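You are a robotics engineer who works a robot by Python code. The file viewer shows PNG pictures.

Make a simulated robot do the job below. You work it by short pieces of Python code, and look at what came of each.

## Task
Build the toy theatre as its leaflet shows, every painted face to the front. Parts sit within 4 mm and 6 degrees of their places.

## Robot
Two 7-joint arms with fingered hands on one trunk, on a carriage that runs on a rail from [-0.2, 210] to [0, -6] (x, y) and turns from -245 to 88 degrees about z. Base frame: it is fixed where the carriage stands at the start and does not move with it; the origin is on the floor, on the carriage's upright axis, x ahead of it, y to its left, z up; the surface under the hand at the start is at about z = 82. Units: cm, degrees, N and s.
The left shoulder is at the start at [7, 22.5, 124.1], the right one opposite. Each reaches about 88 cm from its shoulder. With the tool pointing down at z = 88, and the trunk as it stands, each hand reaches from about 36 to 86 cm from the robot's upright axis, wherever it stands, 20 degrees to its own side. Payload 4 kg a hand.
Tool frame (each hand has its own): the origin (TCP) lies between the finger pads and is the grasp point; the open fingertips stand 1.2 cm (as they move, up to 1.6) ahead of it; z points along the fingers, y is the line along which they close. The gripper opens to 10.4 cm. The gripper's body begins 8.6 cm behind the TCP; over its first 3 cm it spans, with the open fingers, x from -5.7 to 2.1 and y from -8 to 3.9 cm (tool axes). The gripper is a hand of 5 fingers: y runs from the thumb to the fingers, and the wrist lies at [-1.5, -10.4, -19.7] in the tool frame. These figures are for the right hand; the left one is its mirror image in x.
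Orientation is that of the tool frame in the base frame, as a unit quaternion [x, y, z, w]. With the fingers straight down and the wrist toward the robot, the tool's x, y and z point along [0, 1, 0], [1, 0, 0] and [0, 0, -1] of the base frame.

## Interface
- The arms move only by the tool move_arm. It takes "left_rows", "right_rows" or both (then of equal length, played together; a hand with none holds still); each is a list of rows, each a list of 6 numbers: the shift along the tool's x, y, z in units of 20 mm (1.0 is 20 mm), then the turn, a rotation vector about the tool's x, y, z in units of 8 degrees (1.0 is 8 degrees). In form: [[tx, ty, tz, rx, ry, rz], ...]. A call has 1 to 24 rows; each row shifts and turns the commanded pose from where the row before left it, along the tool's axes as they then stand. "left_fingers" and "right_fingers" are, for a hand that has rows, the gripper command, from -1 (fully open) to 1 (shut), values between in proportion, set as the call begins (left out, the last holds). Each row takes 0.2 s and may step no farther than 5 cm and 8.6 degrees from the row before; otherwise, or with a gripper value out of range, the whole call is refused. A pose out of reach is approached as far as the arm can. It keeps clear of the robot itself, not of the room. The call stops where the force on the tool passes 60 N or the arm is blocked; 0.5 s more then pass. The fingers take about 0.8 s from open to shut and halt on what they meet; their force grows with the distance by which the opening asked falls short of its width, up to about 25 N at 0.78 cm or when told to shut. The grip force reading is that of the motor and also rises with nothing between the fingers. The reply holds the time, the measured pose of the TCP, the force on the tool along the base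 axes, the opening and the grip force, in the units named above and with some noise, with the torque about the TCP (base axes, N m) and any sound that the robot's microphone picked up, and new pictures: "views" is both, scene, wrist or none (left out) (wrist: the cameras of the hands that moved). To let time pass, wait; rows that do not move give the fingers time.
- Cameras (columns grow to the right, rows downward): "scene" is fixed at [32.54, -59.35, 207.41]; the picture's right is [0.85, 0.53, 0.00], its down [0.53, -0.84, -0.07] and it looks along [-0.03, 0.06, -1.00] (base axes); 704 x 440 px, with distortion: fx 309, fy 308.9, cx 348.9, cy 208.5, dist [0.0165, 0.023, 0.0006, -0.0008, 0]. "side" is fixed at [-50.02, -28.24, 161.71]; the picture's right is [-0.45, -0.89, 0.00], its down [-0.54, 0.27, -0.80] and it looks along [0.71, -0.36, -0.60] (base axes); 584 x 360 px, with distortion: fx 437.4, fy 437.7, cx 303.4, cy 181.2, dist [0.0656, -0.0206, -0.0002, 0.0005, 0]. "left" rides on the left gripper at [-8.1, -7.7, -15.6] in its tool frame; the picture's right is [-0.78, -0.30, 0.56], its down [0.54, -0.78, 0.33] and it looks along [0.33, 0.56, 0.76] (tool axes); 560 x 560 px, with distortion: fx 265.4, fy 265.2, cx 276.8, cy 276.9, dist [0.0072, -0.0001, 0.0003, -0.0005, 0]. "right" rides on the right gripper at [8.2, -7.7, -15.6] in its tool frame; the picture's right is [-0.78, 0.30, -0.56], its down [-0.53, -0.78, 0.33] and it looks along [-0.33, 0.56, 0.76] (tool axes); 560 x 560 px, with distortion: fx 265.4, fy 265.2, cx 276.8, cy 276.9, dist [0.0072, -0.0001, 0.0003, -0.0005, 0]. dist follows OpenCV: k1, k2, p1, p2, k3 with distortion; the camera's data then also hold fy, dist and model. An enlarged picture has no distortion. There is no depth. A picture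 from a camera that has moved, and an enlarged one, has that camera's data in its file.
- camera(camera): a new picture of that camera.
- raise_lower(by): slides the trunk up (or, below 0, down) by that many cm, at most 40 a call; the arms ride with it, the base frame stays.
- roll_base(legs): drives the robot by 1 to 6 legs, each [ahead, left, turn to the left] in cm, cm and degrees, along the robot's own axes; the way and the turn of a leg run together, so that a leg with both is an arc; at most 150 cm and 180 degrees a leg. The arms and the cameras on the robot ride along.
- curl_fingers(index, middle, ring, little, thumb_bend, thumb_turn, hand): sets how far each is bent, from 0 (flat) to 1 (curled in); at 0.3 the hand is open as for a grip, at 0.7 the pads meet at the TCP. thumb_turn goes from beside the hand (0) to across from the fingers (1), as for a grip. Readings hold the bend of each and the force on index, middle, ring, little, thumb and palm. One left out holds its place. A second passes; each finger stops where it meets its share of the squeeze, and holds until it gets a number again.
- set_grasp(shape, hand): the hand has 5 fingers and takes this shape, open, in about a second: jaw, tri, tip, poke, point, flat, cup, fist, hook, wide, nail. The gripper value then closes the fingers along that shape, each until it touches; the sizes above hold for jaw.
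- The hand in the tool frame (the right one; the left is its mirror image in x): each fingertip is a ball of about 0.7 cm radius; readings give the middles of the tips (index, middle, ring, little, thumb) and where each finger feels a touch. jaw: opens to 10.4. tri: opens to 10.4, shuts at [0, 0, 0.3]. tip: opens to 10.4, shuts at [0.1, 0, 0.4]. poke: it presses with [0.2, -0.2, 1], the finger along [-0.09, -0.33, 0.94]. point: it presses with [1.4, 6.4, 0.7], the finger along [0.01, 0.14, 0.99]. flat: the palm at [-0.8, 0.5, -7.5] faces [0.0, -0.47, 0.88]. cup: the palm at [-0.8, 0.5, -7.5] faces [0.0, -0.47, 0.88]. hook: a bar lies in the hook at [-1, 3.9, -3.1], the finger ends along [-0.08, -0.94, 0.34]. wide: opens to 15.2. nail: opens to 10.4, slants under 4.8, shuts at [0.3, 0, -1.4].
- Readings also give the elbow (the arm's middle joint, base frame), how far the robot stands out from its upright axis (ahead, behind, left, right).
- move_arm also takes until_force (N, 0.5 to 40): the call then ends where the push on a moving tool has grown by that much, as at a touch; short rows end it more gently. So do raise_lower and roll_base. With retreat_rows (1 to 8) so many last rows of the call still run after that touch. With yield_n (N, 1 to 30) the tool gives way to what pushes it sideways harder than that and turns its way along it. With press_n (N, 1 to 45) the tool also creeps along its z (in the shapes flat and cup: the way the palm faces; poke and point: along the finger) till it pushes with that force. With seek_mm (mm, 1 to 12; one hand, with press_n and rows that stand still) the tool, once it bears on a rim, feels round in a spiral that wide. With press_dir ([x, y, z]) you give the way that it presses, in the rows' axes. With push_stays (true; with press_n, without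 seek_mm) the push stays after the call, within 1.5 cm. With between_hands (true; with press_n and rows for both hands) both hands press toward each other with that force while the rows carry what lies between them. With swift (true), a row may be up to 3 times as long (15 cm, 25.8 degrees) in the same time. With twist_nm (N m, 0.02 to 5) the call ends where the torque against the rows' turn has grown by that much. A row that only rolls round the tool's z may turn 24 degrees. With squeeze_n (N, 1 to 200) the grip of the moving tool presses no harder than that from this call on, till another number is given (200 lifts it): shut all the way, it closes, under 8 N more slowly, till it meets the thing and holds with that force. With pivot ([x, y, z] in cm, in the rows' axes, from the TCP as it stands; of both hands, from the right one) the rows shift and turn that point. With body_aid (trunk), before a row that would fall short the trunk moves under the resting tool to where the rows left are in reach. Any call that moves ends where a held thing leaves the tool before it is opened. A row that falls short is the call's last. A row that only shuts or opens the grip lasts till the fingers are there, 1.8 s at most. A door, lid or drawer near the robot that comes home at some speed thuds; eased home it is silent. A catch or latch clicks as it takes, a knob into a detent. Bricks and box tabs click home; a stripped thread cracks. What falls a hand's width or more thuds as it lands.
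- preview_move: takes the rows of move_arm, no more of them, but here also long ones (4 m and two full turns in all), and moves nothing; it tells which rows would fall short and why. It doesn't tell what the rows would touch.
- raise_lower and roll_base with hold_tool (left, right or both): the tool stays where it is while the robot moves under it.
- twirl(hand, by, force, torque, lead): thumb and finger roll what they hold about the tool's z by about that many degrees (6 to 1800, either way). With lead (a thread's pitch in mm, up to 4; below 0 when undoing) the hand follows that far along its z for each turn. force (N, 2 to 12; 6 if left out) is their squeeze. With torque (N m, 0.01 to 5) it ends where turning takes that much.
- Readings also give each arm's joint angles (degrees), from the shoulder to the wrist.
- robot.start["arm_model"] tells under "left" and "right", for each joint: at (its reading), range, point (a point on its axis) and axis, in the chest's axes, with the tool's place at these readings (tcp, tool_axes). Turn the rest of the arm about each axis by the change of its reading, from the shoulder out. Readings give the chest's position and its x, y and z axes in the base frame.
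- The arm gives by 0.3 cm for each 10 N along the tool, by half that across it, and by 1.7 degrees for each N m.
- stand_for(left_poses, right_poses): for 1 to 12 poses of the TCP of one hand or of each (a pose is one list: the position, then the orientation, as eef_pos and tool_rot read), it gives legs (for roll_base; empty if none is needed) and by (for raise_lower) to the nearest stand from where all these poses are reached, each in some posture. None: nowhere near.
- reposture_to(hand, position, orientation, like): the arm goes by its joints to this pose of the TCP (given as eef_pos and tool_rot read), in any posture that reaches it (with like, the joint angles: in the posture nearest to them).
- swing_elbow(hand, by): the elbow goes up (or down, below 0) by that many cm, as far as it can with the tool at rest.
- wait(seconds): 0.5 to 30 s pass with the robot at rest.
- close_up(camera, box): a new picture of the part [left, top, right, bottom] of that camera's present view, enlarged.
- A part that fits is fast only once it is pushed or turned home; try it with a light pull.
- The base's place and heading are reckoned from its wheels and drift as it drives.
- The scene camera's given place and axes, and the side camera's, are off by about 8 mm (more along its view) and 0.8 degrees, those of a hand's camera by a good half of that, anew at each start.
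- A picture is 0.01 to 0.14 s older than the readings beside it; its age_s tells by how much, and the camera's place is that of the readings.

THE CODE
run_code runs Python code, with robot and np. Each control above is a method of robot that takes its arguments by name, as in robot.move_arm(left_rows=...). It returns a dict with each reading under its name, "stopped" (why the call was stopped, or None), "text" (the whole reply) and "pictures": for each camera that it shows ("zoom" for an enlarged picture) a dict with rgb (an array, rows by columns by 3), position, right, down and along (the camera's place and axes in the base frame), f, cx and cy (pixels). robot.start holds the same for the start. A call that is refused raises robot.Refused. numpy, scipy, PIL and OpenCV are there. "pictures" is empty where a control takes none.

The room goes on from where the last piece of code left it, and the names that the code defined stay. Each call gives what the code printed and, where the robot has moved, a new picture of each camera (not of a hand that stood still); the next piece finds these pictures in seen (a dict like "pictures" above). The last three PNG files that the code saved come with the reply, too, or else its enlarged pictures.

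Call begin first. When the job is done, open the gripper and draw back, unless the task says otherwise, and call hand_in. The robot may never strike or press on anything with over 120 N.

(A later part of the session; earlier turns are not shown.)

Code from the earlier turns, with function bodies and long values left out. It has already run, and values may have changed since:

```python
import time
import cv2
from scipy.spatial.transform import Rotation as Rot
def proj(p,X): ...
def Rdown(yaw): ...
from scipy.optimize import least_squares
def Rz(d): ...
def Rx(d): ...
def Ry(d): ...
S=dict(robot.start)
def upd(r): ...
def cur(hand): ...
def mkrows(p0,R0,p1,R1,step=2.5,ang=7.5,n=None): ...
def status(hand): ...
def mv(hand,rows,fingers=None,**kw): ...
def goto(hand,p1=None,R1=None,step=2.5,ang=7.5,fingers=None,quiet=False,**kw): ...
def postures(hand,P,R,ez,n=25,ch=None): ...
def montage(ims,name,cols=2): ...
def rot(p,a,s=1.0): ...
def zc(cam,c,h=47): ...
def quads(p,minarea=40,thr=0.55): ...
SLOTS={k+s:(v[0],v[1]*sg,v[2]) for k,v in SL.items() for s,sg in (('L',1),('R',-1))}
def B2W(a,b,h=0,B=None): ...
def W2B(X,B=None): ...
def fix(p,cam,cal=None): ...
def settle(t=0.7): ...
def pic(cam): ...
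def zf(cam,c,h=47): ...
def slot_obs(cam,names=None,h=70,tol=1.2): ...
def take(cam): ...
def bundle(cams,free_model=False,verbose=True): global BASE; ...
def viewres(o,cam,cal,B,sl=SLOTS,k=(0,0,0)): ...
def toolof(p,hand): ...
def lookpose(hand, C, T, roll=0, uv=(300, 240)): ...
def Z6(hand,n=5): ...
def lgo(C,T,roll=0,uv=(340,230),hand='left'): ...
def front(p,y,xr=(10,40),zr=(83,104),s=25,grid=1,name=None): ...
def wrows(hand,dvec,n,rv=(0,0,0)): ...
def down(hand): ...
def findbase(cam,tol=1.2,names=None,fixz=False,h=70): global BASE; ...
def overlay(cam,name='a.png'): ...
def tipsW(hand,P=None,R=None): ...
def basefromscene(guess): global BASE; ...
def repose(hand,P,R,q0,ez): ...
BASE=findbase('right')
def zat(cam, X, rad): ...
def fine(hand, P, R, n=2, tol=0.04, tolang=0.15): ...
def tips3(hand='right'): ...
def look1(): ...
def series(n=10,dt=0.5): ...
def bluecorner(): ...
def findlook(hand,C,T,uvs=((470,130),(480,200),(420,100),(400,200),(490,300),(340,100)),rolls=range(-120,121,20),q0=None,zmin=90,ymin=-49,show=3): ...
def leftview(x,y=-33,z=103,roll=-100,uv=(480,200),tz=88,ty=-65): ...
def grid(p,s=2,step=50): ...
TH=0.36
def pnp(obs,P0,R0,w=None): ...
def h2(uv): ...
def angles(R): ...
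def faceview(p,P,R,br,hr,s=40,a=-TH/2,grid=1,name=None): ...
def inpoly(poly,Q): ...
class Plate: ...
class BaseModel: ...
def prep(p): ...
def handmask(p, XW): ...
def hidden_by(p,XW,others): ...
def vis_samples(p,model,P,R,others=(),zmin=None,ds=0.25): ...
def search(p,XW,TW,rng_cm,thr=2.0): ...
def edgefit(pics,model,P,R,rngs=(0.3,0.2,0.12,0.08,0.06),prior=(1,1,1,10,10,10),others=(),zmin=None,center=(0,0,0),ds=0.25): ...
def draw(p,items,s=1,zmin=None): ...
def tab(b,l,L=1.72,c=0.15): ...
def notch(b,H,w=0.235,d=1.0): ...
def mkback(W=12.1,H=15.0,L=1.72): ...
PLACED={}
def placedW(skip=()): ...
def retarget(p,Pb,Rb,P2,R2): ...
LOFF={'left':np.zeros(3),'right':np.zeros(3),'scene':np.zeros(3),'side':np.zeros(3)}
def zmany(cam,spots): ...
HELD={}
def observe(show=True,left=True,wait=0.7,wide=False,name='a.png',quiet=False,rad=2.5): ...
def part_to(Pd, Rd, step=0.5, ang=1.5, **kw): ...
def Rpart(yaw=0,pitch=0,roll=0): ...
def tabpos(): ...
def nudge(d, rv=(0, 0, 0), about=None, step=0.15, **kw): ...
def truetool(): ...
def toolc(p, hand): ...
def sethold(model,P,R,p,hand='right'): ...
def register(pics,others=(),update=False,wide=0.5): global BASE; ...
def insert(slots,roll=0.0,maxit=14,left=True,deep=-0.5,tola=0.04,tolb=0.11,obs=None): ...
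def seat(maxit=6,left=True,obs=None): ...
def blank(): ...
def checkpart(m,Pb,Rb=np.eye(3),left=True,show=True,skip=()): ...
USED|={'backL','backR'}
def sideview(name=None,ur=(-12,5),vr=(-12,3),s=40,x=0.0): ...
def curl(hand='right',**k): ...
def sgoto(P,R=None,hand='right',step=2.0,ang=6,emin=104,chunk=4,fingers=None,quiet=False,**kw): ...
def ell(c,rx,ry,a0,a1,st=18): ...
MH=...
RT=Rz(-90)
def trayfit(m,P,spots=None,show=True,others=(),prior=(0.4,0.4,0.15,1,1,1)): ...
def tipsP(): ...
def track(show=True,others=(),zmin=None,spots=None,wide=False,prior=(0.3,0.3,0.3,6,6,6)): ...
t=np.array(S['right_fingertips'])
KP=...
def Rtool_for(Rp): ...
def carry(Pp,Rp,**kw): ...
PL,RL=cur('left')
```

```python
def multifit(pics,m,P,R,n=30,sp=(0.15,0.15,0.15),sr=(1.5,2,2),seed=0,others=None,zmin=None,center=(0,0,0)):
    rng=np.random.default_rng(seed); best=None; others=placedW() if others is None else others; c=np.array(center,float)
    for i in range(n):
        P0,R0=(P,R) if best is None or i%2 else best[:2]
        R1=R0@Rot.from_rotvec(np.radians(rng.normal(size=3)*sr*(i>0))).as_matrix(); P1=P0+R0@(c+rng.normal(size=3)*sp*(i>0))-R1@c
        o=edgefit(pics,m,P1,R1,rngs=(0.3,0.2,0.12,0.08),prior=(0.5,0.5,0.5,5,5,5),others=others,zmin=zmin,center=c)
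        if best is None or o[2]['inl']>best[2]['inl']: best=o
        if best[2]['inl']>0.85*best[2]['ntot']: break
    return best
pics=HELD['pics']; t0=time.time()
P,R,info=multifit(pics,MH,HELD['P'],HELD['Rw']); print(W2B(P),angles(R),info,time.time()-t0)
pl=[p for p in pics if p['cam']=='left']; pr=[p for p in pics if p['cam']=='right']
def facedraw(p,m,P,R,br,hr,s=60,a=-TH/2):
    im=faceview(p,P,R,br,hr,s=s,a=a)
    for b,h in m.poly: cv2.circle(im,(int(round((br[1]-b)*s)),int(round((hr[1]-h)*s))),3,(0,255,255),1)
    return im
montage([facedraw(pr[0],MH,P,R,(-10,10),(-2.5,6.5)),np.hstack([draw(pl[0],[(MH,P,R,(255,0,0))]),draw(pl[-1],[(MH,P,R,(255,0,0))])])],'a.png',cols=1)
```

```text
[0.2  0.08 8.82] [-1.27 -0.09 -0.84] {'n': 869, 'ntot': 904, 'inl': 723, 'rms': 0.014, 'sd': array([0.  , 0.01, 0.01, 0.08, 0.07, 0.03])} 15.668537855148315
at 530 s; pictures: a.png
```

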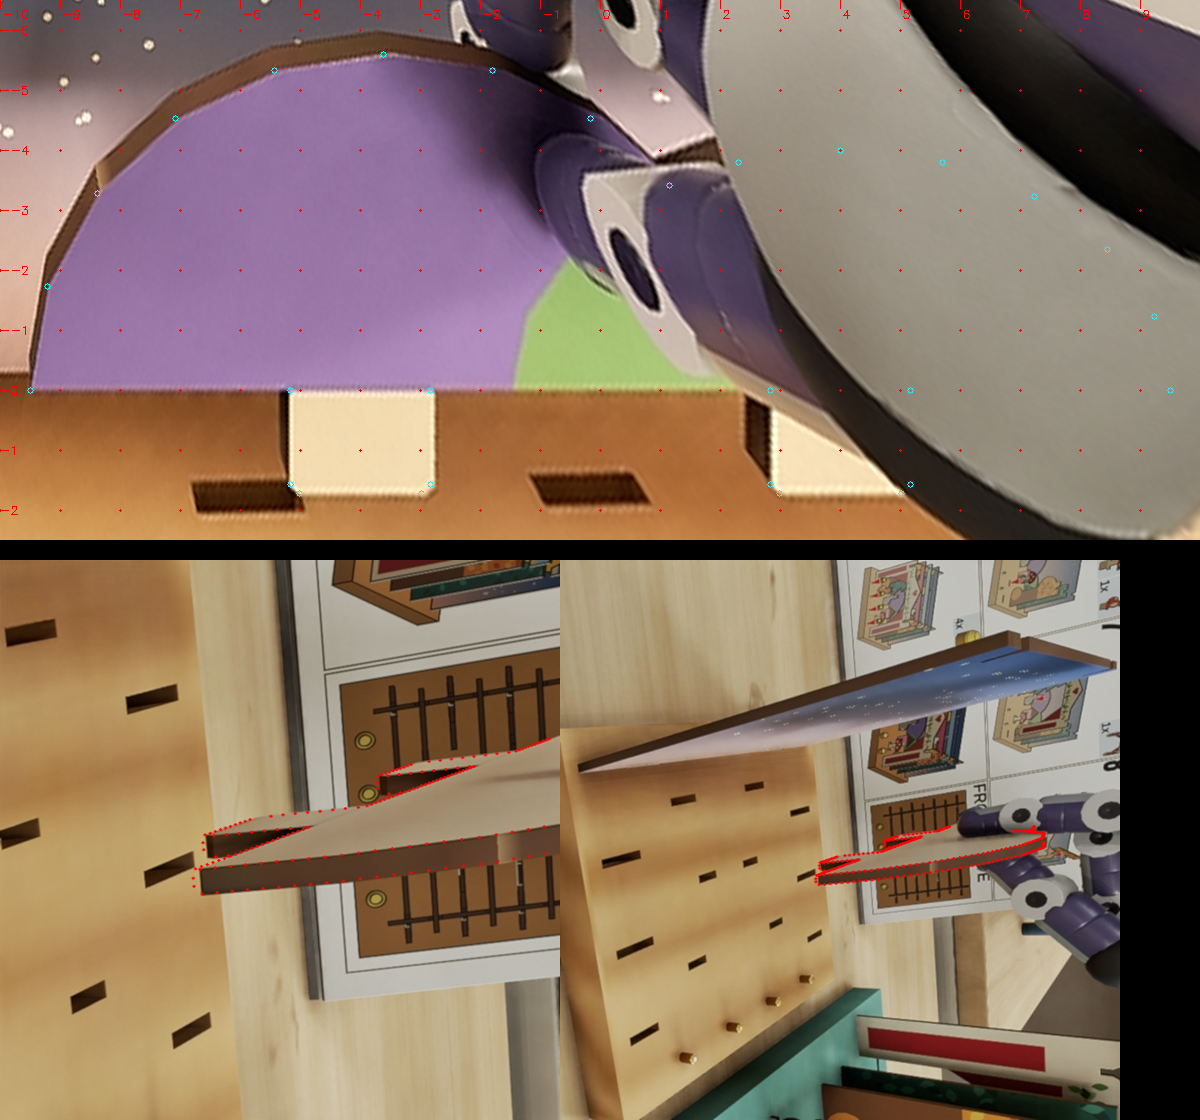

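```python
sethold(MH,P,R,pr[0]); HELD['info']=info
def _samples(s,c,ds=0.25):
    t=s.t; X=[];T=[]; p=s.poly; q=np.roll(p,-1,0); d=q-p; L=np.linalg.norm(d,axis=1); d=d/L[:,None]; n=np.stack([d[:,1],-d[:,0]],1)
    vis=((c[1:]-p)*n).sum(1)>0; graz=abs(c[0])/np.linalg.norm(c)<0.06
    for i in range(len(p)):
        if L[i]<0.25: continue
        k=int(max(1,round(L[i]/ds))); u=(np.arange(k)+0.5)/k; pts=p[i]+np.outer(u*L[i],d[i])
        for a,fv in ((-t/2,c[0]<-t/2),(t/2,c[0]>t/2)):
            if vis[i] or (fv and not graz): X+= [[a,b,h] for b,h in pts]; T+=[[0,d[i][0],d[i][1]]]*k
    for i in range(len(p)):
        j=i-1
        if vis[i]!=vis[j] and d[j][0]*d[i][1]-d[j][1]*d[i][0]>0.3:
            for a in np.linspace(-0.1,0.1,9 if abs(c[0])/np.linalg.norm(c)<0.3 else 2): X.append([a,p[i][0],p[i][1]]); T.append([1,0,0])
    if not X: return np.zeros((0,3)),np.zeros((0,3))
    X=np.array(X);T=np.array(T,float); v=c-X; v/=np.linalg.norm(v,axis=1)[:,None]
    ss=np.r_[0.08,0.15,0.25,0.4,0.6,np.arange(1,25,0.7)]; Q=X[:,None,:]+ss[None,:,None]*v[:,None,:]
    m=np.abs(Q[...,0])<t/2-0.003; hid=np.zeros(m.shape,bool); hid[m]=inpoly(s.poly,Q[m][:,1:])
    ok=~hid.any(1)
    if s.skip is not None: ok&=~s.skip(X)
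    return X[ok],T[ok]
Plate.samples=_samples
def observe(show=True,left=True,wait=0.7,wide=False,name='a.png',quiet=False,rad=2.5):
    if wait: settle(wait)
    m=HELD['model']; Pt,Rt=toolof(pic('right'),'right'); P=Pt+Rt@HELD['t']; R=Rt@HELD['R']
    tabs=[P+R@[0,b,-1.2] for b in m.tabs]; mid=P+R@np.r_[0,(m.poly.max(0)+m.poly.min(0))/2]; size=np.abs(m.poly.max(0)-m.poly.min(0)).max()/2
    pr=zmany('right',[(mid,size+2.5)]+[(X,rad) for X in tabs]+[(B2W(-3,5),7),(B2W(-3,-4),7)])
    pr,ib=register(pr,[(m,P,R)],update=True); pics=list(pr); il=None
    Pt,Rt=toolc(pr[0],'right'); P=Pt+Rt@HELD['t']; R=Rt@HELD['R']; npart=1+len(tabs); fitp=pr[:npart]
    if left:
        pl=zmany('left',[(X,rad+1) for X in tabs]+[(mid+[0,0,1],size*0.8+2),(B2W(-2,0),10)])
        pl,il=register(pl,[(m,P,R)]); pics=pr+pl; fitp=fitp+pl[:-1]
    ctr=HELD.get('ctr',R.T@(Pt-P)); oth=placedW(); zm=BASE[2]+0.03
    best=edgefit(fitp,m,P,R,rngs=(0.25,0.15,0.1,0.07),prior=(0.3,0.3,0.3,4,4,4),others=oth,zmin=zm,center=ctr)
    if best[2]['inl']<0.72*best[2]['ntot']:
        o=edgefit(pr[:npart],m,P,R,rngs=(0.5,0.3,0.15,0.1),prior=(0.3,0.3,0.3,4,4,4),others=oth,zmin=zm,center=ctr)
        o=multifit(fitp,m,o[0],o[1],n=30 if wide else 10,others=oth,zmin=zm,center=ctr,sr=(2,2,2.5))
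        if o[2]['inl']>best[2]['inl']: best=o
    P,R,info=best
    sethold(m,P,R,pr[0]); HELD['pics']=pics; HELD['info']=info
    if not quiet:
        print('base',BASE,'inl r %d/%d'%(ib['inl'],ib['ntot']),('l %d/%d off %s'%(il['inl'],il['ntot'],LOFF['left'])) if il else '')
        print('part',W2B(P),'ypr',angles(R),'inl %d/%d'%(info['inl'],info['ntot']),'tabs',[np.round(W2B(P+R@[0,b,-1.72]),2) for b in m.tabs],'TCP in part',R.T@(Pt-P))
    if show:
        k=len(m.tabs); sel=pr[:2]+([pl[0],pl[-2]] if left else [])
        montage([cv2.resize(draw(p,[(m,P,R,(255,0,0)),(BaseModel(USED),BASE[:3],Rz(BASE[3]),(0,120,255))]),(480,480),interpolation=cv2.INTER_AREA) for p in sel],name,cols=2)
    return P,R
part_to(B2W(3.6,0,3.0),Rpart(0,-1,2.5),step=0.8); observe(show=False)
part_to(B2W(4.3,0,2.4),Rpart(0,-1,2.5),step=0.25,until_force=2); observe(); print(tips3(),status('right'))
```

```text
base [ 52.7  -64.94  84.5    1.18] inl r 352/372 l 692/747 off [-0.06  0.1  -0.08]
part [ 3.56 -0.05  2.91] ypr [ 0.01 -1.15  2.43] inl 475/595 tabs [array([3.59, 4.02, 1.36]), array([ 3.6 , -3.97,  1.02])] TCP in part [-1.76  0.18  3.  ]
base [ 52.76 -64.99  84.5    1.11] inl r 372/397 l 573/630 off [-0.13  0.15 -0.07]
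part [4.35 0.02 2.44] ypr [ 0.45 -0.81  2.77] inl 442/582 tabs [array([4.34, 4.1 , 0.92]), array([ 4.41, -3.89,  0.53])] TCP in part [-1.77  0.18  3.  ]
idx [0.69 2.28 0.68] mid [-0.98 -0.64 -5.8 ] th [ 0.54  1.11 -0.4 ] f [4.8 0.1 4.9] gap 0.20 right p=[ 55.27 -64.72  89.95] F=[-0.4  0.3 -0.6] M=[-0.01 -0.03  0.01] gap=0.20 ff=4.8 q=[ 44.  54. -41.  75.  64. -41.   3.]
at 535 s; pictures: scene, right, side, a.png
```

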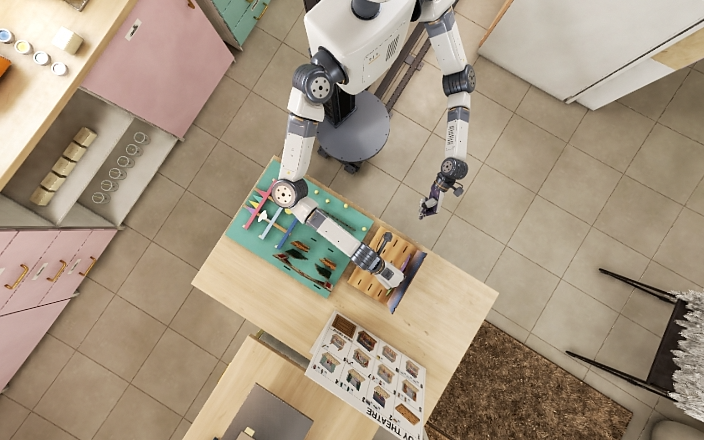

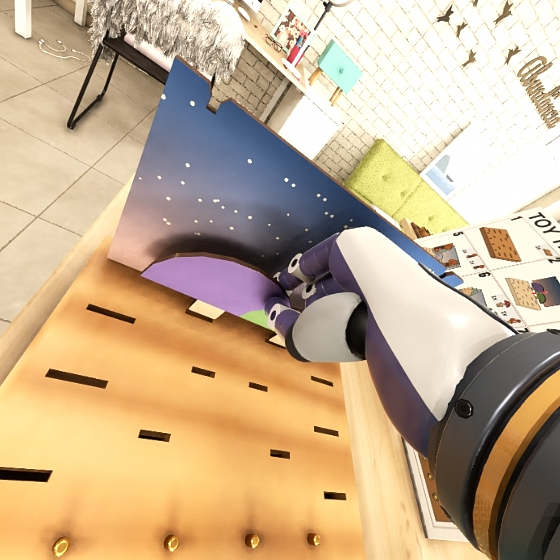

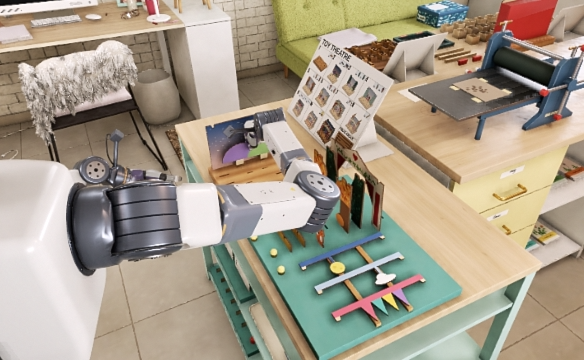

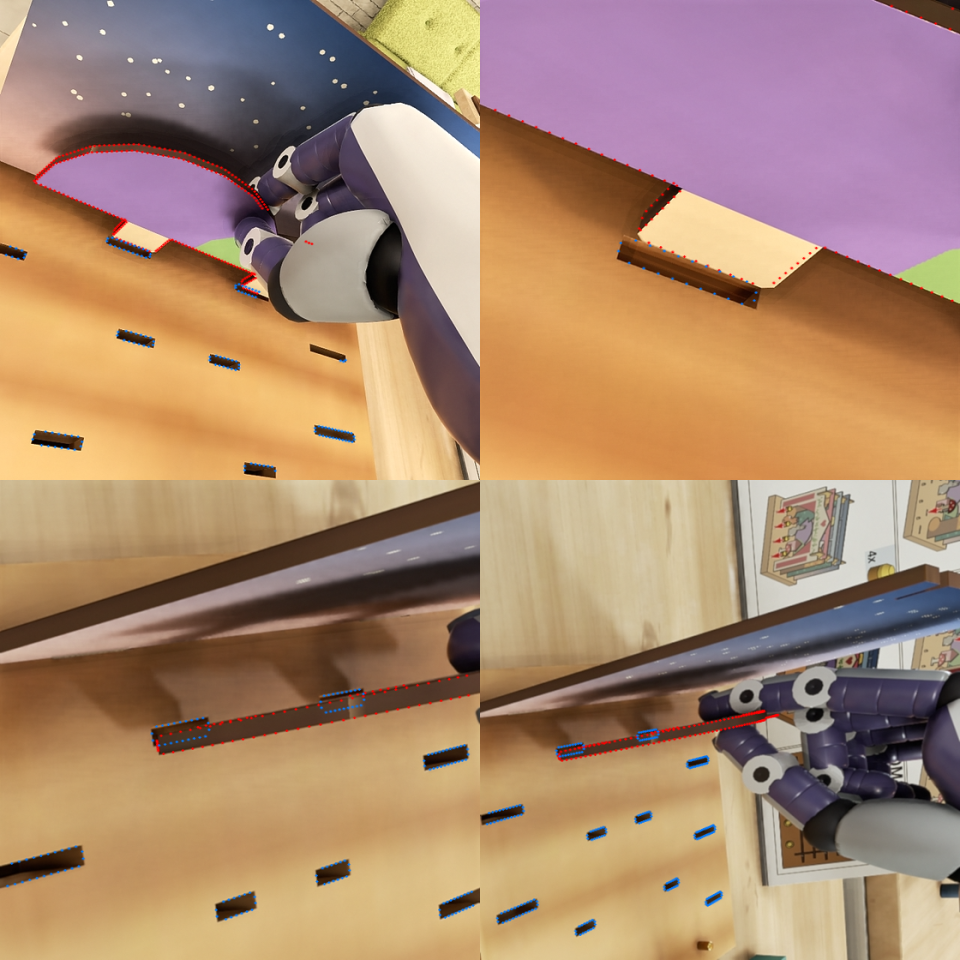

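```python
def tab(b,l,L=1.72,c=0.15):
    w=l/2; return [(b-w,0),(b-w,-L+c),(b-w+c,-L),(b+w-c,-L),(b+w,-L+c),(b+w,0)]
class BaseModel:
    def __init__(s,used=()):
        X=[];T=[]; w=0.22
        for n,(a,b,l) in SLOTS.items():
            if n in used: continue
            l=l+0.07
            for u in np.arange(-l/2+0.2,l/2-0.15,0.25):
                for sg in (-1,1): X.append([a+sg*w,b+u,0]); T.append([0,1,0])
            for sg in (-1,1):
                for u in (-0.1,0,0.1): X.append([a+u,b+sg*l/2,0]); T.append([1,0,0])
        s.X=np.array(X,float); s.T=np.array(T,float)
    def samples(s,c,ds=None): return s.X,s.T
MH=Plate([(-9.5,0)]+tab(-4,2.4)+tab(4,2.4)+ell(3.62,5.88,5.6,0,126)+[(-1.15,3.42)]+ell(-4.0,5.5,4.0,72,162),tabs=(4,-4)); HELD['model']=MH
def mkback(W=12.1,H=15.0,L=1.72): return Plate([(-W,0)]+tab(-7,3.0,L)+tab(7,3.0,L)+[(W,0),(W,H)]+notch(10,H)+notch(-10,H)+[(-W,H)],tabs=(7,-7))
MB=mkback(); PLACED['back']=(MB,)+PLACED['back'][1:]
observe(show=False,wait=0)
ok=insert(['hillL','hillR'],roll=2.8,maxit=14); print(ok); observe(wait=0); print(tips3())
```

```text
base [ 52.77 -65.01  84.5    1.13] inl r 457/457 l 643/700 off [-0.13  0.16 -0.08]
part [4.35 0.03 2.45] ypr [ 0.41 -0.66  2.64] inl 449/579 tabs [array([4.33, 4.1 , 0.92]), array([ 4.4 , -3.89,  0.55])] TCP in part [-1.77  0.19  2.99]
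0 ea [0.17 0.1 ] eb [-0.1  -0.11] h [0.92 0.55] ypr [ 0.41 -0.66  2.64] q 0.78 grip [-1.77  0.19  2.99] F [-0.4  0.3 -0.6]
1 ea [0.01 0.02] eb [0.01 0.01] h [0.6  0.25] ypr [-0.12 -0.53  2.53] q 0.84 grip [-1.75  0.17  2.95] F [ 0.2  0.  -0.5]
2 ea [ 0.04 -0.  ] eb [0.05 0.04] h [ 0.13 -0.12] ypr [ 0.26 -0.92  1.74] q 0.81 grip [-1.77  0.17  2.94] F [-0.7  0.9  1. ]
3 ea [-0.08 -0.03] eb [0.04 0.04] h [-0.05 -0.15] ypr [-0.38 -1.07  0.73] q 0.78 grip [-1.8   0.1   2.88] F [0.3 2.8 1.7]
4 ea [-0.02 -0.01] eb [0.04 0.04] h [ 0.01 -0.12] ypr [-0.15 -1.39  0.89] q 0.82 grip [-1.79  0.08  2.86] F [-0.3  2.6  1. ]
5 ea [-0.04 -0.01] eb [0.04 0.04] h [-0.11 -0.15] ypr [-0.18 -0.62  0.28] q 0.81 grip [-1.79  0.06  2.8 ] F [0.  2.6 2.4]
6 ea [-0.01 -0.02] eb [0.02 0.02] h [-0.43 -0.61] ypr [ 0.03 -0.52  1.3 ] q 0.79 grip [-1.78  0.08  2.84] F [-0.5 -0.1 -0.9]
7 ea [-0.01 -0.  ] eb [0. 0.] h [-0.88 -0.94] ypr [-0.08 -0.8   0.46] q 0.83 grip [-1.78  0.08  2.85] F [ 0.7 -0.6  1. ]
True
base [ 52.74 -64.97  84.62   1.2 ] inl r 418/420 l 600/632 off [-0.11  0.14 -0.19]
part [ 4.48 -0.02  0.81] ypr [-0.08 -0.75  0.48] inl 397/477 tabs [array([ 4.51,  4.  , -0.88]), array([ 4.5 , -4.  , -0.95])] TCP in part [-1.78  0.09  2.84]
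idx [0.68 2.32 0.62] mid [-0.98 -0.64 -5.8 ] th [ 0.49  1.01 -0.47] f [5.6 0.1 5.7] gap 0.21
at 545 s; pictures: scene, right, side, a.png
```

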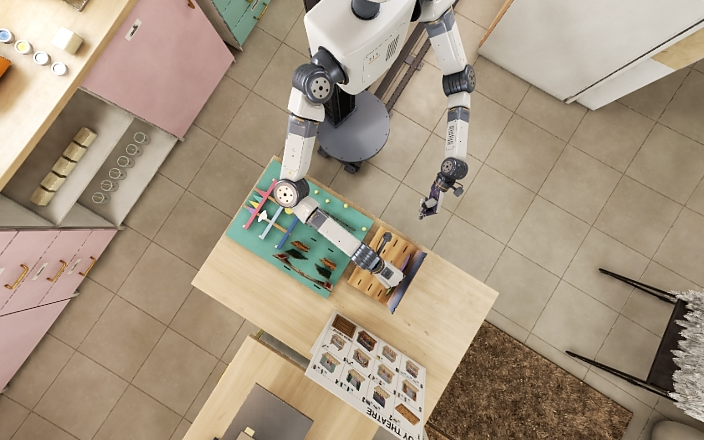

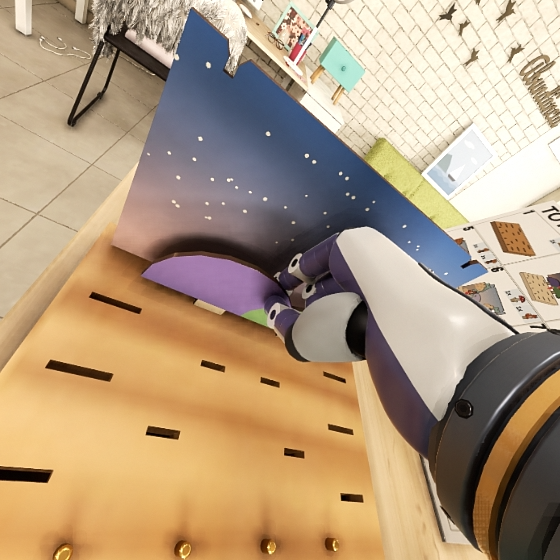

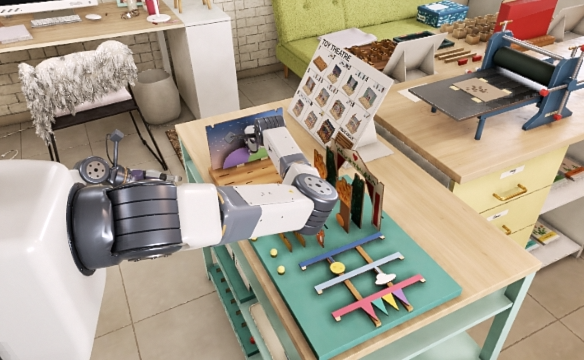

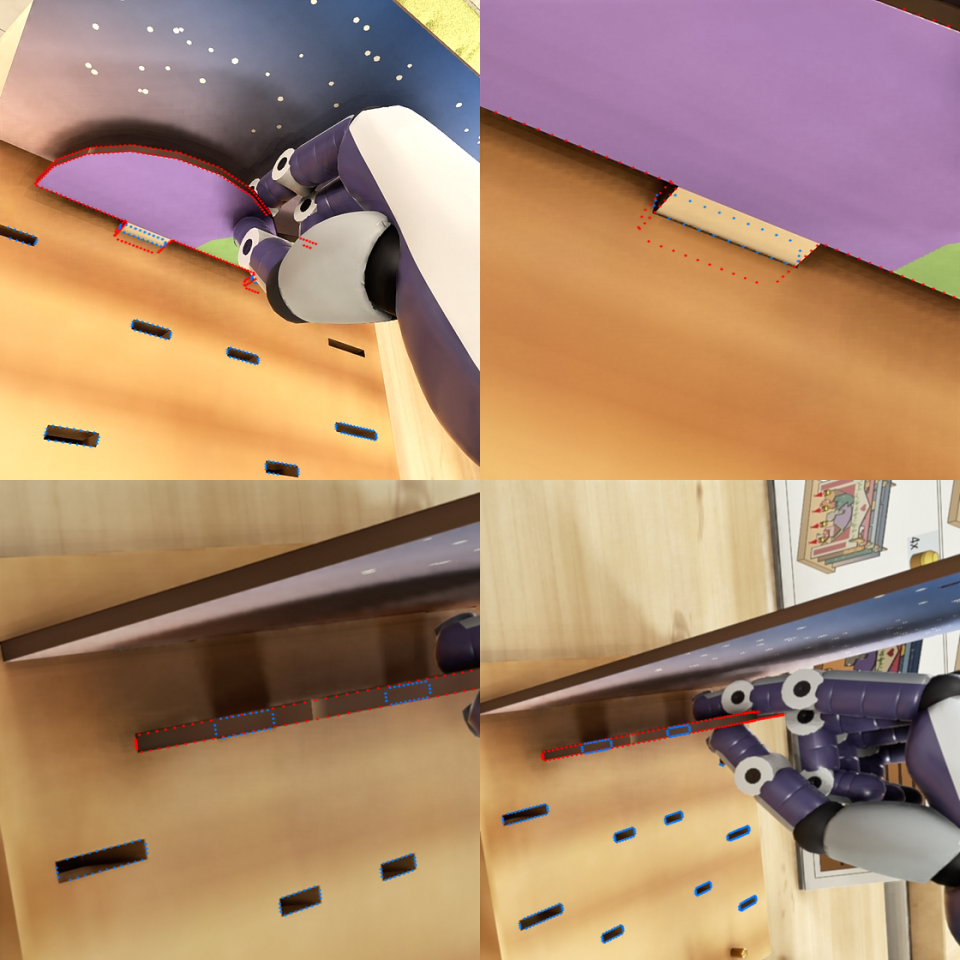

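```python
print(seat())
nudge([0,0,-0.08],until_force=3); print(S['right_bend'])
curl(thumb_bend=0.7,index=0.57)
mv('right',wrows('right',[0,0,4.0],12),until_force=3); print(status('right'))
mv('right',wrows('right',[-4,0,3.0],8)); settle()
USED|={'hillL','hillR'}
PLACED['hill']=checkpart(MH,[4.5,0,0]); PLACED['back']=checkpart(MB,[6.75,0,0],skip=('back',))
```

```text
0 h [0.84 0.77] ypr [-0.08 -0.75  0.48] grip [-1.78  0.09  2.84] F [ 0.7 -0.6  1. ]
1 h [0.14 0.11] ypr [-0.01 -0.13  0.2 ] grip [-1.78  0.1   2.84] F [-0.4  0.9  0.7]
2 h [ 0.04 -0.  ] ypr [ 0.01 -0.26  0.28] grip [-1.79  0.09  2.86] F [-0.3  0.1  0.6]
True
[0.54, 1.0, 1.0, 1.0, 0.81, 1.0]
{'thumb_bend': 0.7, 'index': 0.57} -> [0.69 2.4  0.38] [-0.98 -0.64 -5.8 ] [ 0.02 -0.86  0.29] [0.57, 1.0, 1.0, 1.0, 0.71, 1.0] [0.2, 0.1, 0.0, 0.0, 0.1, 0.0] 
right p=[ 55.31 -64.63  91.19] F=[-0.5  0.1 -0.6] M=[ 0.02 -0.01  0.  ] gap=1.87 ff=0.1 q=[ 45.  54. -40.  76.  63. -43.   3.]
base [ 52.7  -64.91  84.45   1.18] part [ 4.5  -0.05 -0.02] ypr [ 0.05 -0.1   0.08] inl 391/492
base [ 52.7  -64.91  84.46   1.18] part [6.79 0.03 0.02] ypr [-0.06  1.72 -0.03] inl 522/621
at 556 s; pictures: scene, right, side, a.png
```

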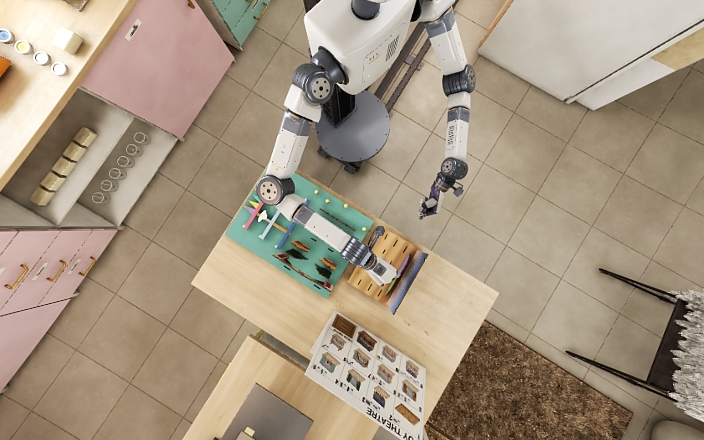

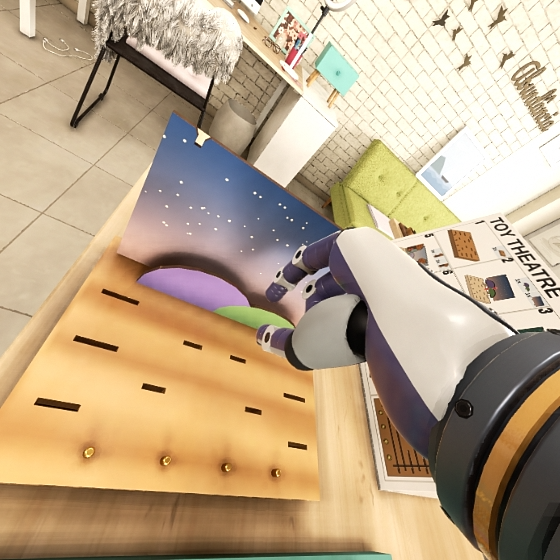

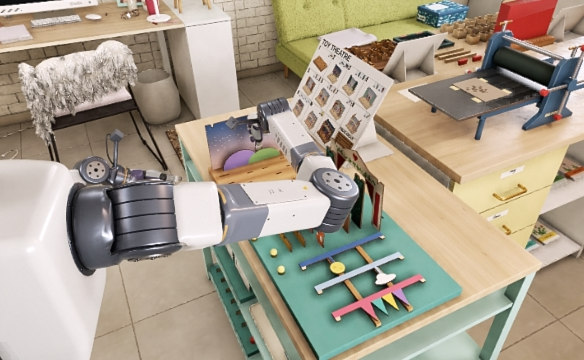

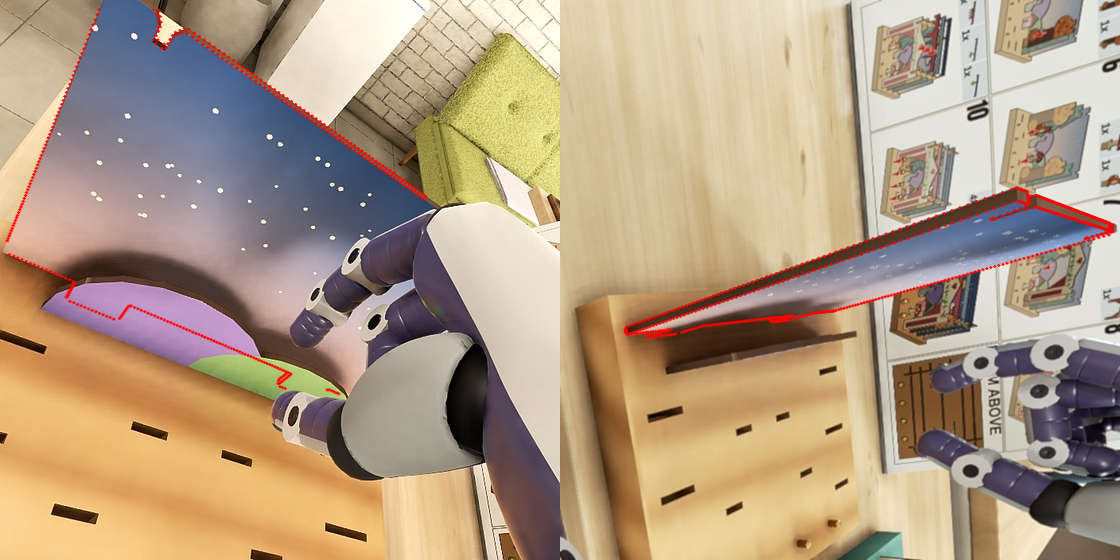

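```python
def mirror(poly): return [(-b,h) for b,h in poly]
pineR=[(-2.05,0)]+tab(0,3.0)+[(2.3,0),(2.3,1.8),(5.6,1.8),(3.4,5.2),(4.9,5.2),(2.9,9.1),(4.1,9.1),(2.15,15)]+notch(0,15)+[(-2.05,15)]
treeR=[(-2.0,0)]+tab(0,3.0)+[(2.2,0),(3.0,0.3),(3.9,1.5),(3.0,2.8),(2.2,3.1),(2.2,8.3),(3.6,9.0),(4.7,11),(3.9,13),(2.2,14),(2.2,15)]+notch(0,15)+[(-2.0,15)]
top=lambda X: X[:,2]<12.5
TZ=84.2
TRAY={'treeR':(Plate(treeR),np.array([18.7,-74.65,TZ]),RT),'treeL':(Plate(mirror(treeR)),np.array([33.0,-74.65,TZ]),RT)}
sgoto([45,-64,104],Rdown(-15)@Rx(-10))
upd(robot.set_grasp(shape='tri',hand='right'))
upd(robot.raise_lower(by=5))
sgoto([32,-72,110],Rdown(-60),fingers=0.76,squeeze_n=10)
Rg=Rdown(-90)@Rx(-4)@Ry(-15)
sgoto([19.5,-78.3,103.5],Rg); settle(); print(tips3())
Pp,Rp=trayfit(Plate(pineR,skip=top),[18.7,-78.4,TZ],spots=[([19.5,-78.4,97.5],4.5)],others=list(TRAY.values()),prior=(0.4,0.4,0.2,0.5,0.5,1))
```

```text
right p=[ 45.14 -64.04 103.95] F=[0.3 0.3 1.2] M=[ 0.01 -0.03  0.  ] gap=1.87 ff=0.0 q=[ 44.  74. -33. 102.  64. -60.  24.] elbow [0.21, -63.1, 114.27] err 0.15 0.3
right p=[ 31.96 -72.01 110.24] F=[0.  0.8 0.5] M=[-0.02  0.    0.  ] gap=1.16 ff=0.0 q=[ 42.  90. -34. 107.  60. -80.  63.] elbow [-6.49, -62.95, 125.56] err 0.24 0.2
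right p=[ 19.61 -78.34 103.33] F=[ 0.6  0.8 -0.1] M=[ 0.03 -0.01  0.01] gap=1.16 ff=0.1 q=[ 33.  96. -43. 105.  50. -91.  85.] elbow [-8.19, -62.46, 127.8] err 0.21 0.3
idx [0.77 1.32 0.39] mid [-0.98  1.39  0.36] th [-0.02 -1.41  0.32] f [0.  0.  0.1] gap 1.16
in tray [ 18.9  -78.38  84.25] ypr [-1.01  0.   -0.12] inl 50/74
at 567 s; pictures: scene, right, left, side, a.png
```

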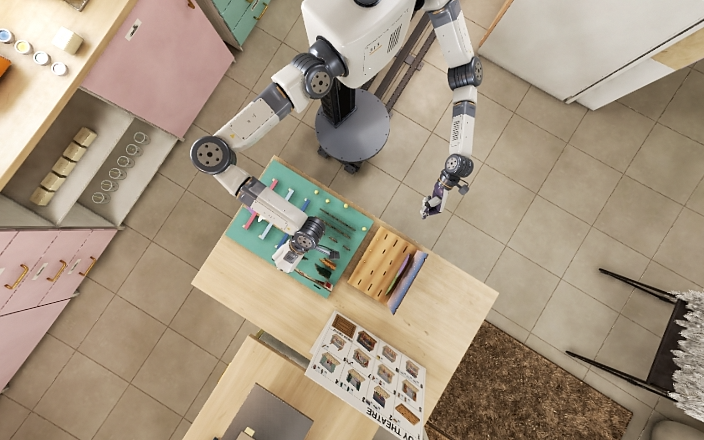

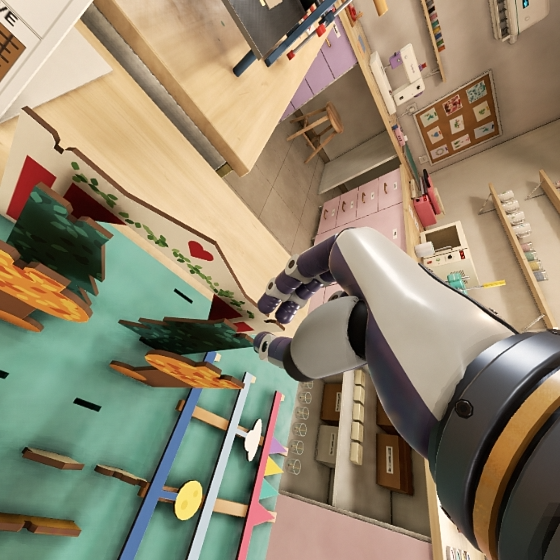

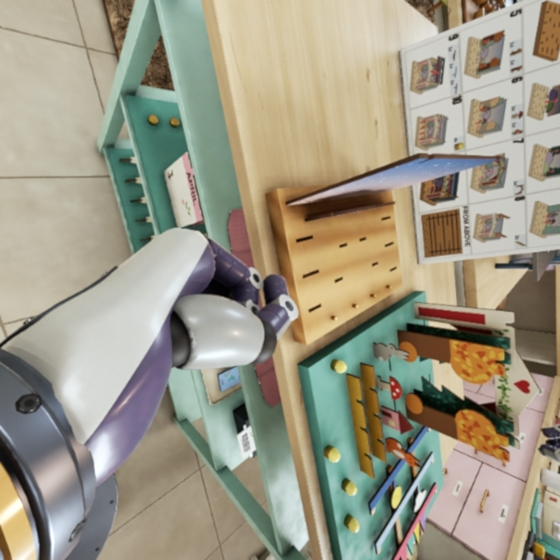

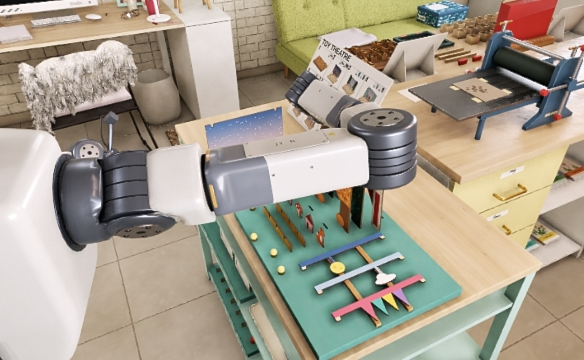

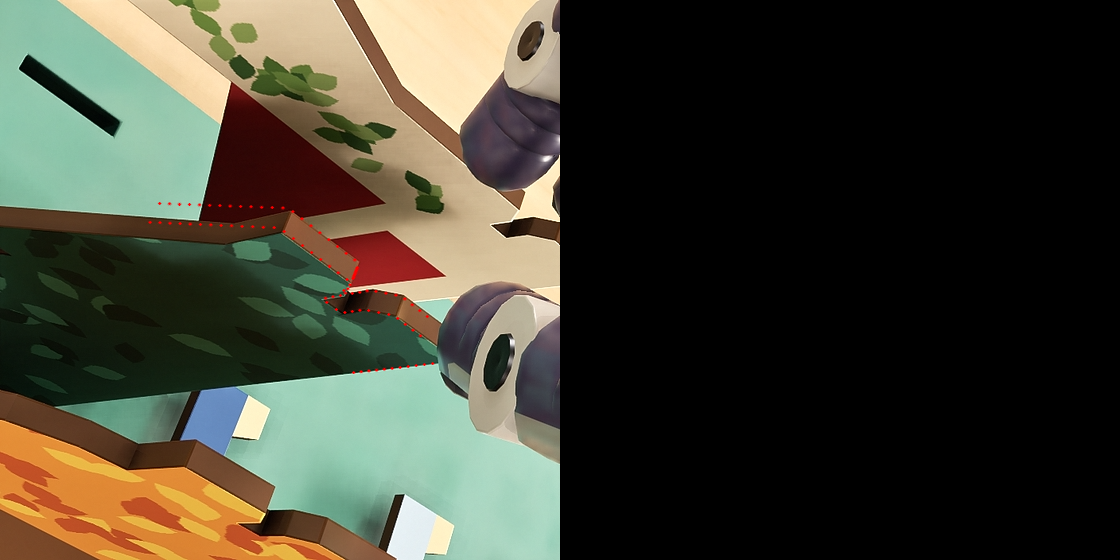

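```python
def descend(Gw,Rg,pc=(-0.03,-0.03,0.33),uf=2.5):
    # relative move: bring the tool's pinch centre to Gw (as seen by the camera)
    rows=mkrows(HELD['Pt'],HELD['Rt'],Gw-Rg@np.array(pc),Rg,0.4,2); r=mv('right',rows,until_force=uf); settle(0.6); return r
def shut(sq=10,n=3):
    mv('right',[[0]*6]*6,fingers=1.0,squeeze_n=sq)
    for i in range(n): settle(0.5)
    print(tips3(),status('right'))
def liftout(h=2.4,n=3):
    for i in range(n):
        r=mv('right',wrows('right',[0,0,h/n],4),until_force=6)
        if r['stopped']: raise RuntimeError('lift stopped')
    print(tips3(),status('right'))
pineR=[(-2.05,0)]+tab(0,3.0)+[(2.3,0),(2.3,1.8),(5.6,1.8),(3.4,5.2),(4.9,5.2),(2.9,9.1),(4.1,9.1),(2.15,13.9),(2.15,15)]+notch(0,15)+[(-2.05,15)]
descend(Pp+RT@[-0.05,0.72,13.25],Rg); print(S['right_finger forces'],status('right'))
Pp,Rp=trayfit(Plate(pineR,skip=lambda X:X[:,2]<9),Pp,spots=[([20.5,-78.4,95.5],5.5)],others=list(TRAY.values()),prior=(0.2,0.2,0.2,0.5,0.5,1),show=False); print(tipsP()[[0,1,4]])
shut(); liftout()
mv('right',wrows('right',[0,0,15.5],20)); settle(1); print(tips3(),status('right'))
HELD['model']=Plate(pineR,tabs=(0,)); P,R=track(wide=True,show=False); print(tipsP()[[0,1,4]])
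z=zat('right',P+R@[0,1.5,7],9.5)
montage([facedraw(z,HELD['model'],P,R,(-3,7),(-2.5,16),s=55),draw(z,[(HELD['model'],P,R,(255,0,0))])],'a.png')
```

```text
[0.1, 0.1, 0.0, 0.0, 0.1, 0.0] right p=[ 19.76 -78.47  97.68] F=[-0.6 -0.2  0.2] M=[-0.01  0.02  0.02] gap=1.16 ff=0.1 q=[ 29.  92. -46. 102.  47. -87.  89.]
in tray [ 19.27 -78.17  84.37] ypr [ 0.16  0.13 -0.1 ] inl 78/94
[[ 1.57  1.05 12.98]
 [ 1.59 -0.63 13.48]
 [-1.18  0.33 13.07]]
idx [0.79 0.64 0.49] mid [-0.95  0.67  0.38] th [ 0.   -0.85  0.3 ] f [6.1 3.2 9.2] gap 0.00 right p=[ 19.77 -78.48  97.66] F=[-0.1 -0.4 -0.9] M=[-0.01  0.    0.01] gap=0.00 ff=9.7 q=[ 29.  92. -46. 103.  47. -87.  89.]
idx [0.84 0.52 0.53] mid [-0.95  0.67  0.38] th [ 0.   -0.85  0.3 ] f [5.6 3.9 9.3] gap 0.00 right p=[ 19.7  -78.47 100.15] F=[-1.3 -0.3 -0.2] M=[ 0.02  0.   -0.04] gap=0.00 ff=9.8 q=[ 31.  94. -44. 104.  48. -89.  87.]
idx [0.97 0.52 0.52] mid [-0.95  0.67  0.38] th [ 0.   -0.85  0.3 ] f [5.7 4.3 9.7] gap 0.00 right p=[ 19.61 -78.33 115.68] F=[-0.5  0.4  0.3] M=[-0.01  0.01 -0.02] gap=0.00 ff=10.0 q=[  40.   93.  -27.  102.   51. -109.   69.]
part [ 18.65 -77.94 102.53] ypr(tray) [ 3.87  0.46 -2.94] inl 159/282
[[ 1.01  1.12 12.5 ]
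 [ 0.98 -0.73 13.06]
 [-0.45  0.33 12.82]]
at 583 s; pictures: scene, right, side, a.png
```

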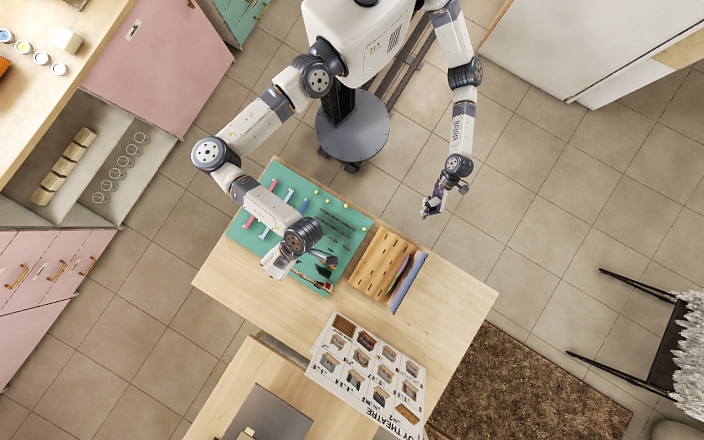

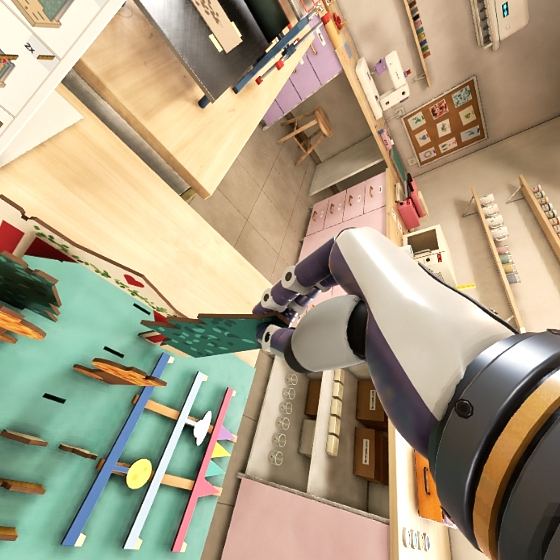

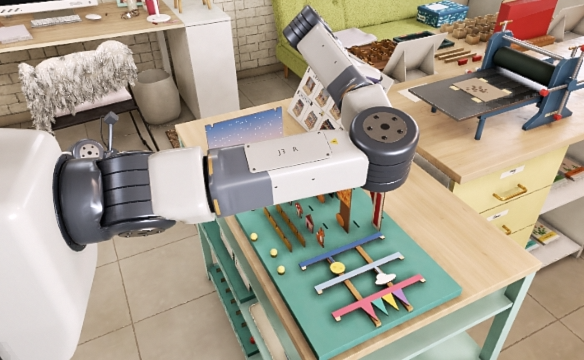

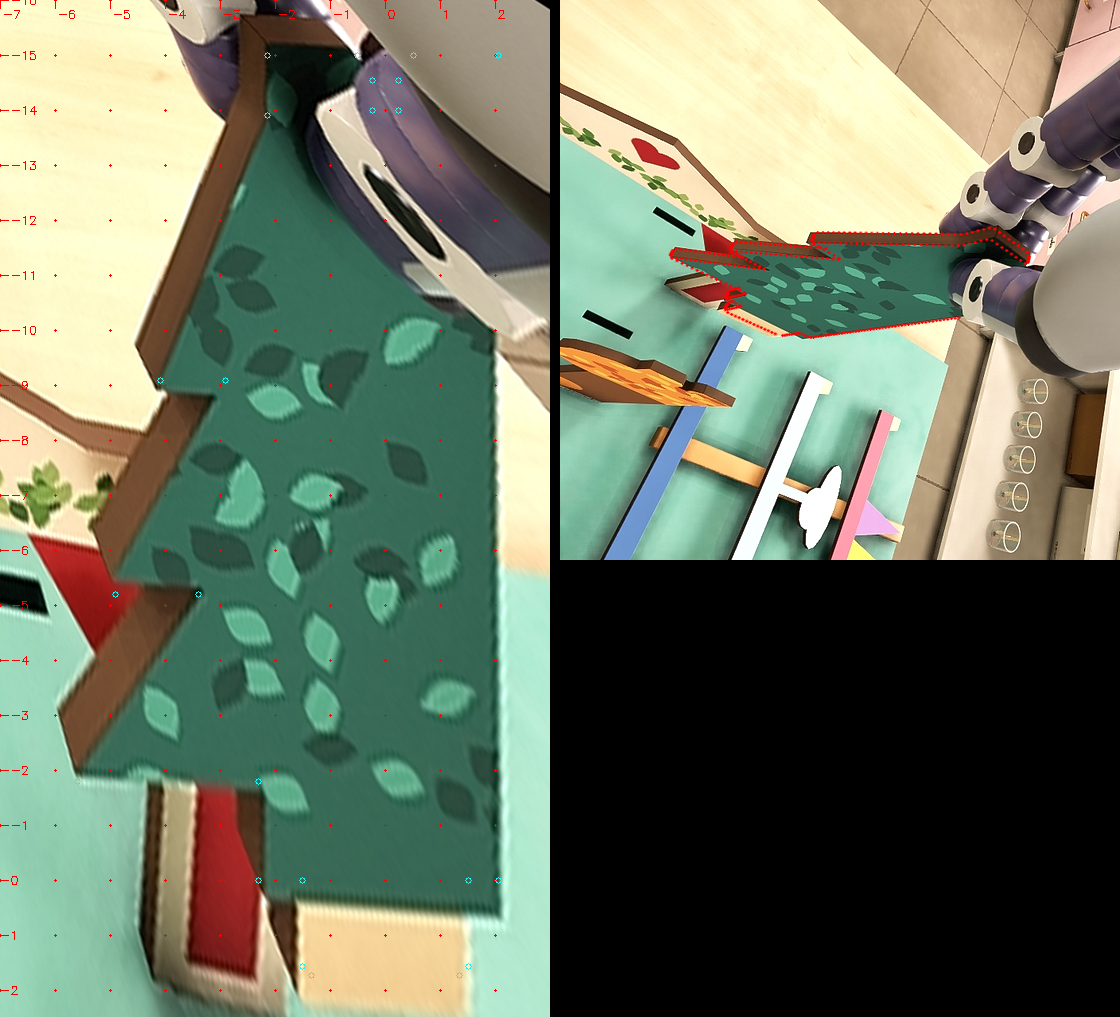

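```python
def refine_model(pics,m,P,R,fixed,others=(),zmin=None,rngs=(0.25,0.18,0.12,0.08,0.07),sv=0.25):
    poly0=m.poly.copy(); poly=poly0.copy(); n=len(poly); W=np.array([[0 if fixed(v,k) else 1 for k in (0,1)] for v in poly0],bool); dv=np.zeros(W.sum())
    for rg in rngs:
        mm=Plate(poly,m.tabs,m.skip); D=[]
        for p in pics:
            X,T=vis_samples(p,mm,P,R,others,zmin)
            if len(X)<2: continue
            q,nm,sc,ok,w=search(p,P+X@R.T,T@R.T,rg); X=X[ok]
            if not len(X): continue
            a=poly; d=np.roll(a,-1,0)-a; u=np.clip(((X[:,None,1:]-a[None])*d[None]).sum(2)/(d*d).sum(1),0,1); dist=np.linalg.norm(X[:,None,1:]-a[None]-u[...,None]*d[None],axis=2); i=dist.argmin(1)
            D.append((p,X[:,0],i,u[np.arange(len(i)),i],q[ok],nm[ok],sc[ok],w[ok]))
        def un(x):
            pl=poly0.copy(); pl[W]+=x[6:]; return P+x[:3],Rot.from_rotvec(np.radians(x[3:6])).as_matrix()@R,pl
        def f(x):
            P1,R1,pl=un(x); res=[]
            for p,a,i,u,q,nm,sc,w in D:
                X=np.c_[a,pl[i]*(1-u[:,None])+pl[(i+1)%n]*u[:,None]]; res.append(np.sqrt(w)*((proj(p,P1+X@R1.T)-q)*nm).sum(1)/sc)
            return np.concatenate(res+[x[6:]*0.02/sv,x[:6]*0.002])
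        r=least_squares(f,np.r_[np.zeros(6),dv],loss='cauchy',f_scale=max(rg/4,0.02),max_nfev=25); P,R,poly=un(r.x); dv=r.x[6:]
    e=r.fun[:-6-len(dv)]; print('refined: inl %d/%d'%((np.abs(e)<0.03).sum(),len(e)))
    return Plate(poly,m.tabs,m.skip),P,R
pineR=[(-2.05,0)]+tab(0,3.0)+[(2.12,0),(2.12,2.0),(5.45,2.0),(3.3,5.4),(4.8,5.4),(3.0,8.95),(4.05,8.95),(2.12,13.8),(2.12,15)]+notch(0,15)+[(-2.05,15)]
MPR=Plate(pineR,tabs=(0,)); HELD['model']=MPR; track(show=False)
carry([32,-70,102.5],Rz(-75),step=1.5,ang=4)
carry([47,-70,100],Rz(-20),step=1.5,ang=4)
carry(B2W(1.5,-9.5,9),Rpart(),step=1.5,ang=4); print(tips3())
upd(robot.raise_lower(by=-5)); print(status('right'),S['right_elbow'],S['chest position'])
leftview(51.5,-36,102,uv=(410,200),ty=-68)
P,R=observe(wide=True,show=False)
fixed_tall=lambda v,k: abs(v[0])<1.6 or (k==1 and (abs(v[1])<0.01 or v[1]>14.99))
pics=[p for p in HELD['pics']]; MPR,P,R=refine_model(pics,MPR,P,R,fixed_tall,others=placedW()); print(MPR.poly.round(2).tolist(),MPR.com); sethold(MPR,P,R,pics[0])
P,R=observe(wait=0)
```

```text
part [ 18.94 -77.78 102.67] ypr(tray) [ 3.66  0.74 -2.4 ] inl 222/281
right p=[ 32.39 -70.38 115.66] F=[ 0.5  0.5 -0.9] M=[ 0.    0.05 -0.02] gap=0.00 ff=9.7 q=[  78.   74.  -60.  104.   45. -115.   71.] elbow [3.0, -63.55, 124.37] err 0.17 0.3
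right p=[ 47.53 -70.09 112.97] F=[ 0.1 -0.3  0.7] M=[0.01 0.01 0.04] gap=0.00 ff=10.1 q=[ 75.  67. -60.  89.  54. -74.  25.] elbow [6.79, -63.07, 122.89] err 0.12 0.2
right p=[ 54.75 -74.11 106.48] F=[ 0.4 -0.1 -0.2] M=[0.04 0.02 0.01] gap=0.00 ff=10.2 q=[ 72.  56. -58.  61.  70. -57. -15.] elbow [12.63, -60.83, 120.38] err 0.14 0.2
idx [1.04 0.46 0.43] mid [-0.9   0.71  0.41] th [ 0.   -0.85  0.3 ] f [ 6.2  3.8 10.2] gap 0.00
right p=[ 54.79 -74.2  101.57] F=[-0.4  0.9 -0.8] M=[-0.02  0.02  0.01] gap=0.00 ff=9.6 q=[ 74.  56. -61.  61.  71. -56. -14.] [12.83, -60.62, 115.85] [-0.07, -6.03, 120.68]
left p=[ 44.96 -46.78  87.48] F=[ 0.  -0.3  0. ] M=[-0.03 -0.05  0.02] gap=9.61 ff=0.1 q=[ 50.  -3. -68.  62.  68. -37.  85.] err 0.17 cm 0.3 deg
base [ 52.69 -64.88  84.29   1.2 ] inl r 247/247 l 395/467 off [-0.16 -0.04  0.16]
part [ 1.38 -9.12  3.81] ypr [1.34 0.48 1.55] inl 498/709 tabs [array([ 1.37, -9.07,  2.09])] TCP in part [ 0.41  0.2  13.15]
refined: inl 692/860
[[-2.06, 0.0], [-1.5, 0.0], [-1.5, -1.57], [-1.35, -1.72], [1.35, -1.72], [1.5, -1.57], [1.5, 0.0], [2.2, 0.0], [2.42, 1.98], [5.82, 1.96], [3.82, 5.55], [5.52, 5.55], [3.93, 9.06], [5.02, 9.05], [3.5, 14.19], [3.59, 15.0], [0.52, 15.0], [0.24, 14.55], [0.24, 14.0], [-0.24, 14.0], [-0.24, 14.55], [-0.52, 15.0], [-0.47, 15.0]] [1.45 6.68]
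base [ 52.69 -64.89  84.28   1.18] inl r 235/235 l 398/476 off [-0.16 -0.05  0.17]
part [ 1.48 -9.35  3.36] ypr [ 1.62 -0.1   5.84] inl 521/696 tabs [array([ 1.48, -9.18,  1.65])] TCP in part [ 0.46  1.45 13.52]
at 598 s; pictures: scene, right, left, side, a.png
```

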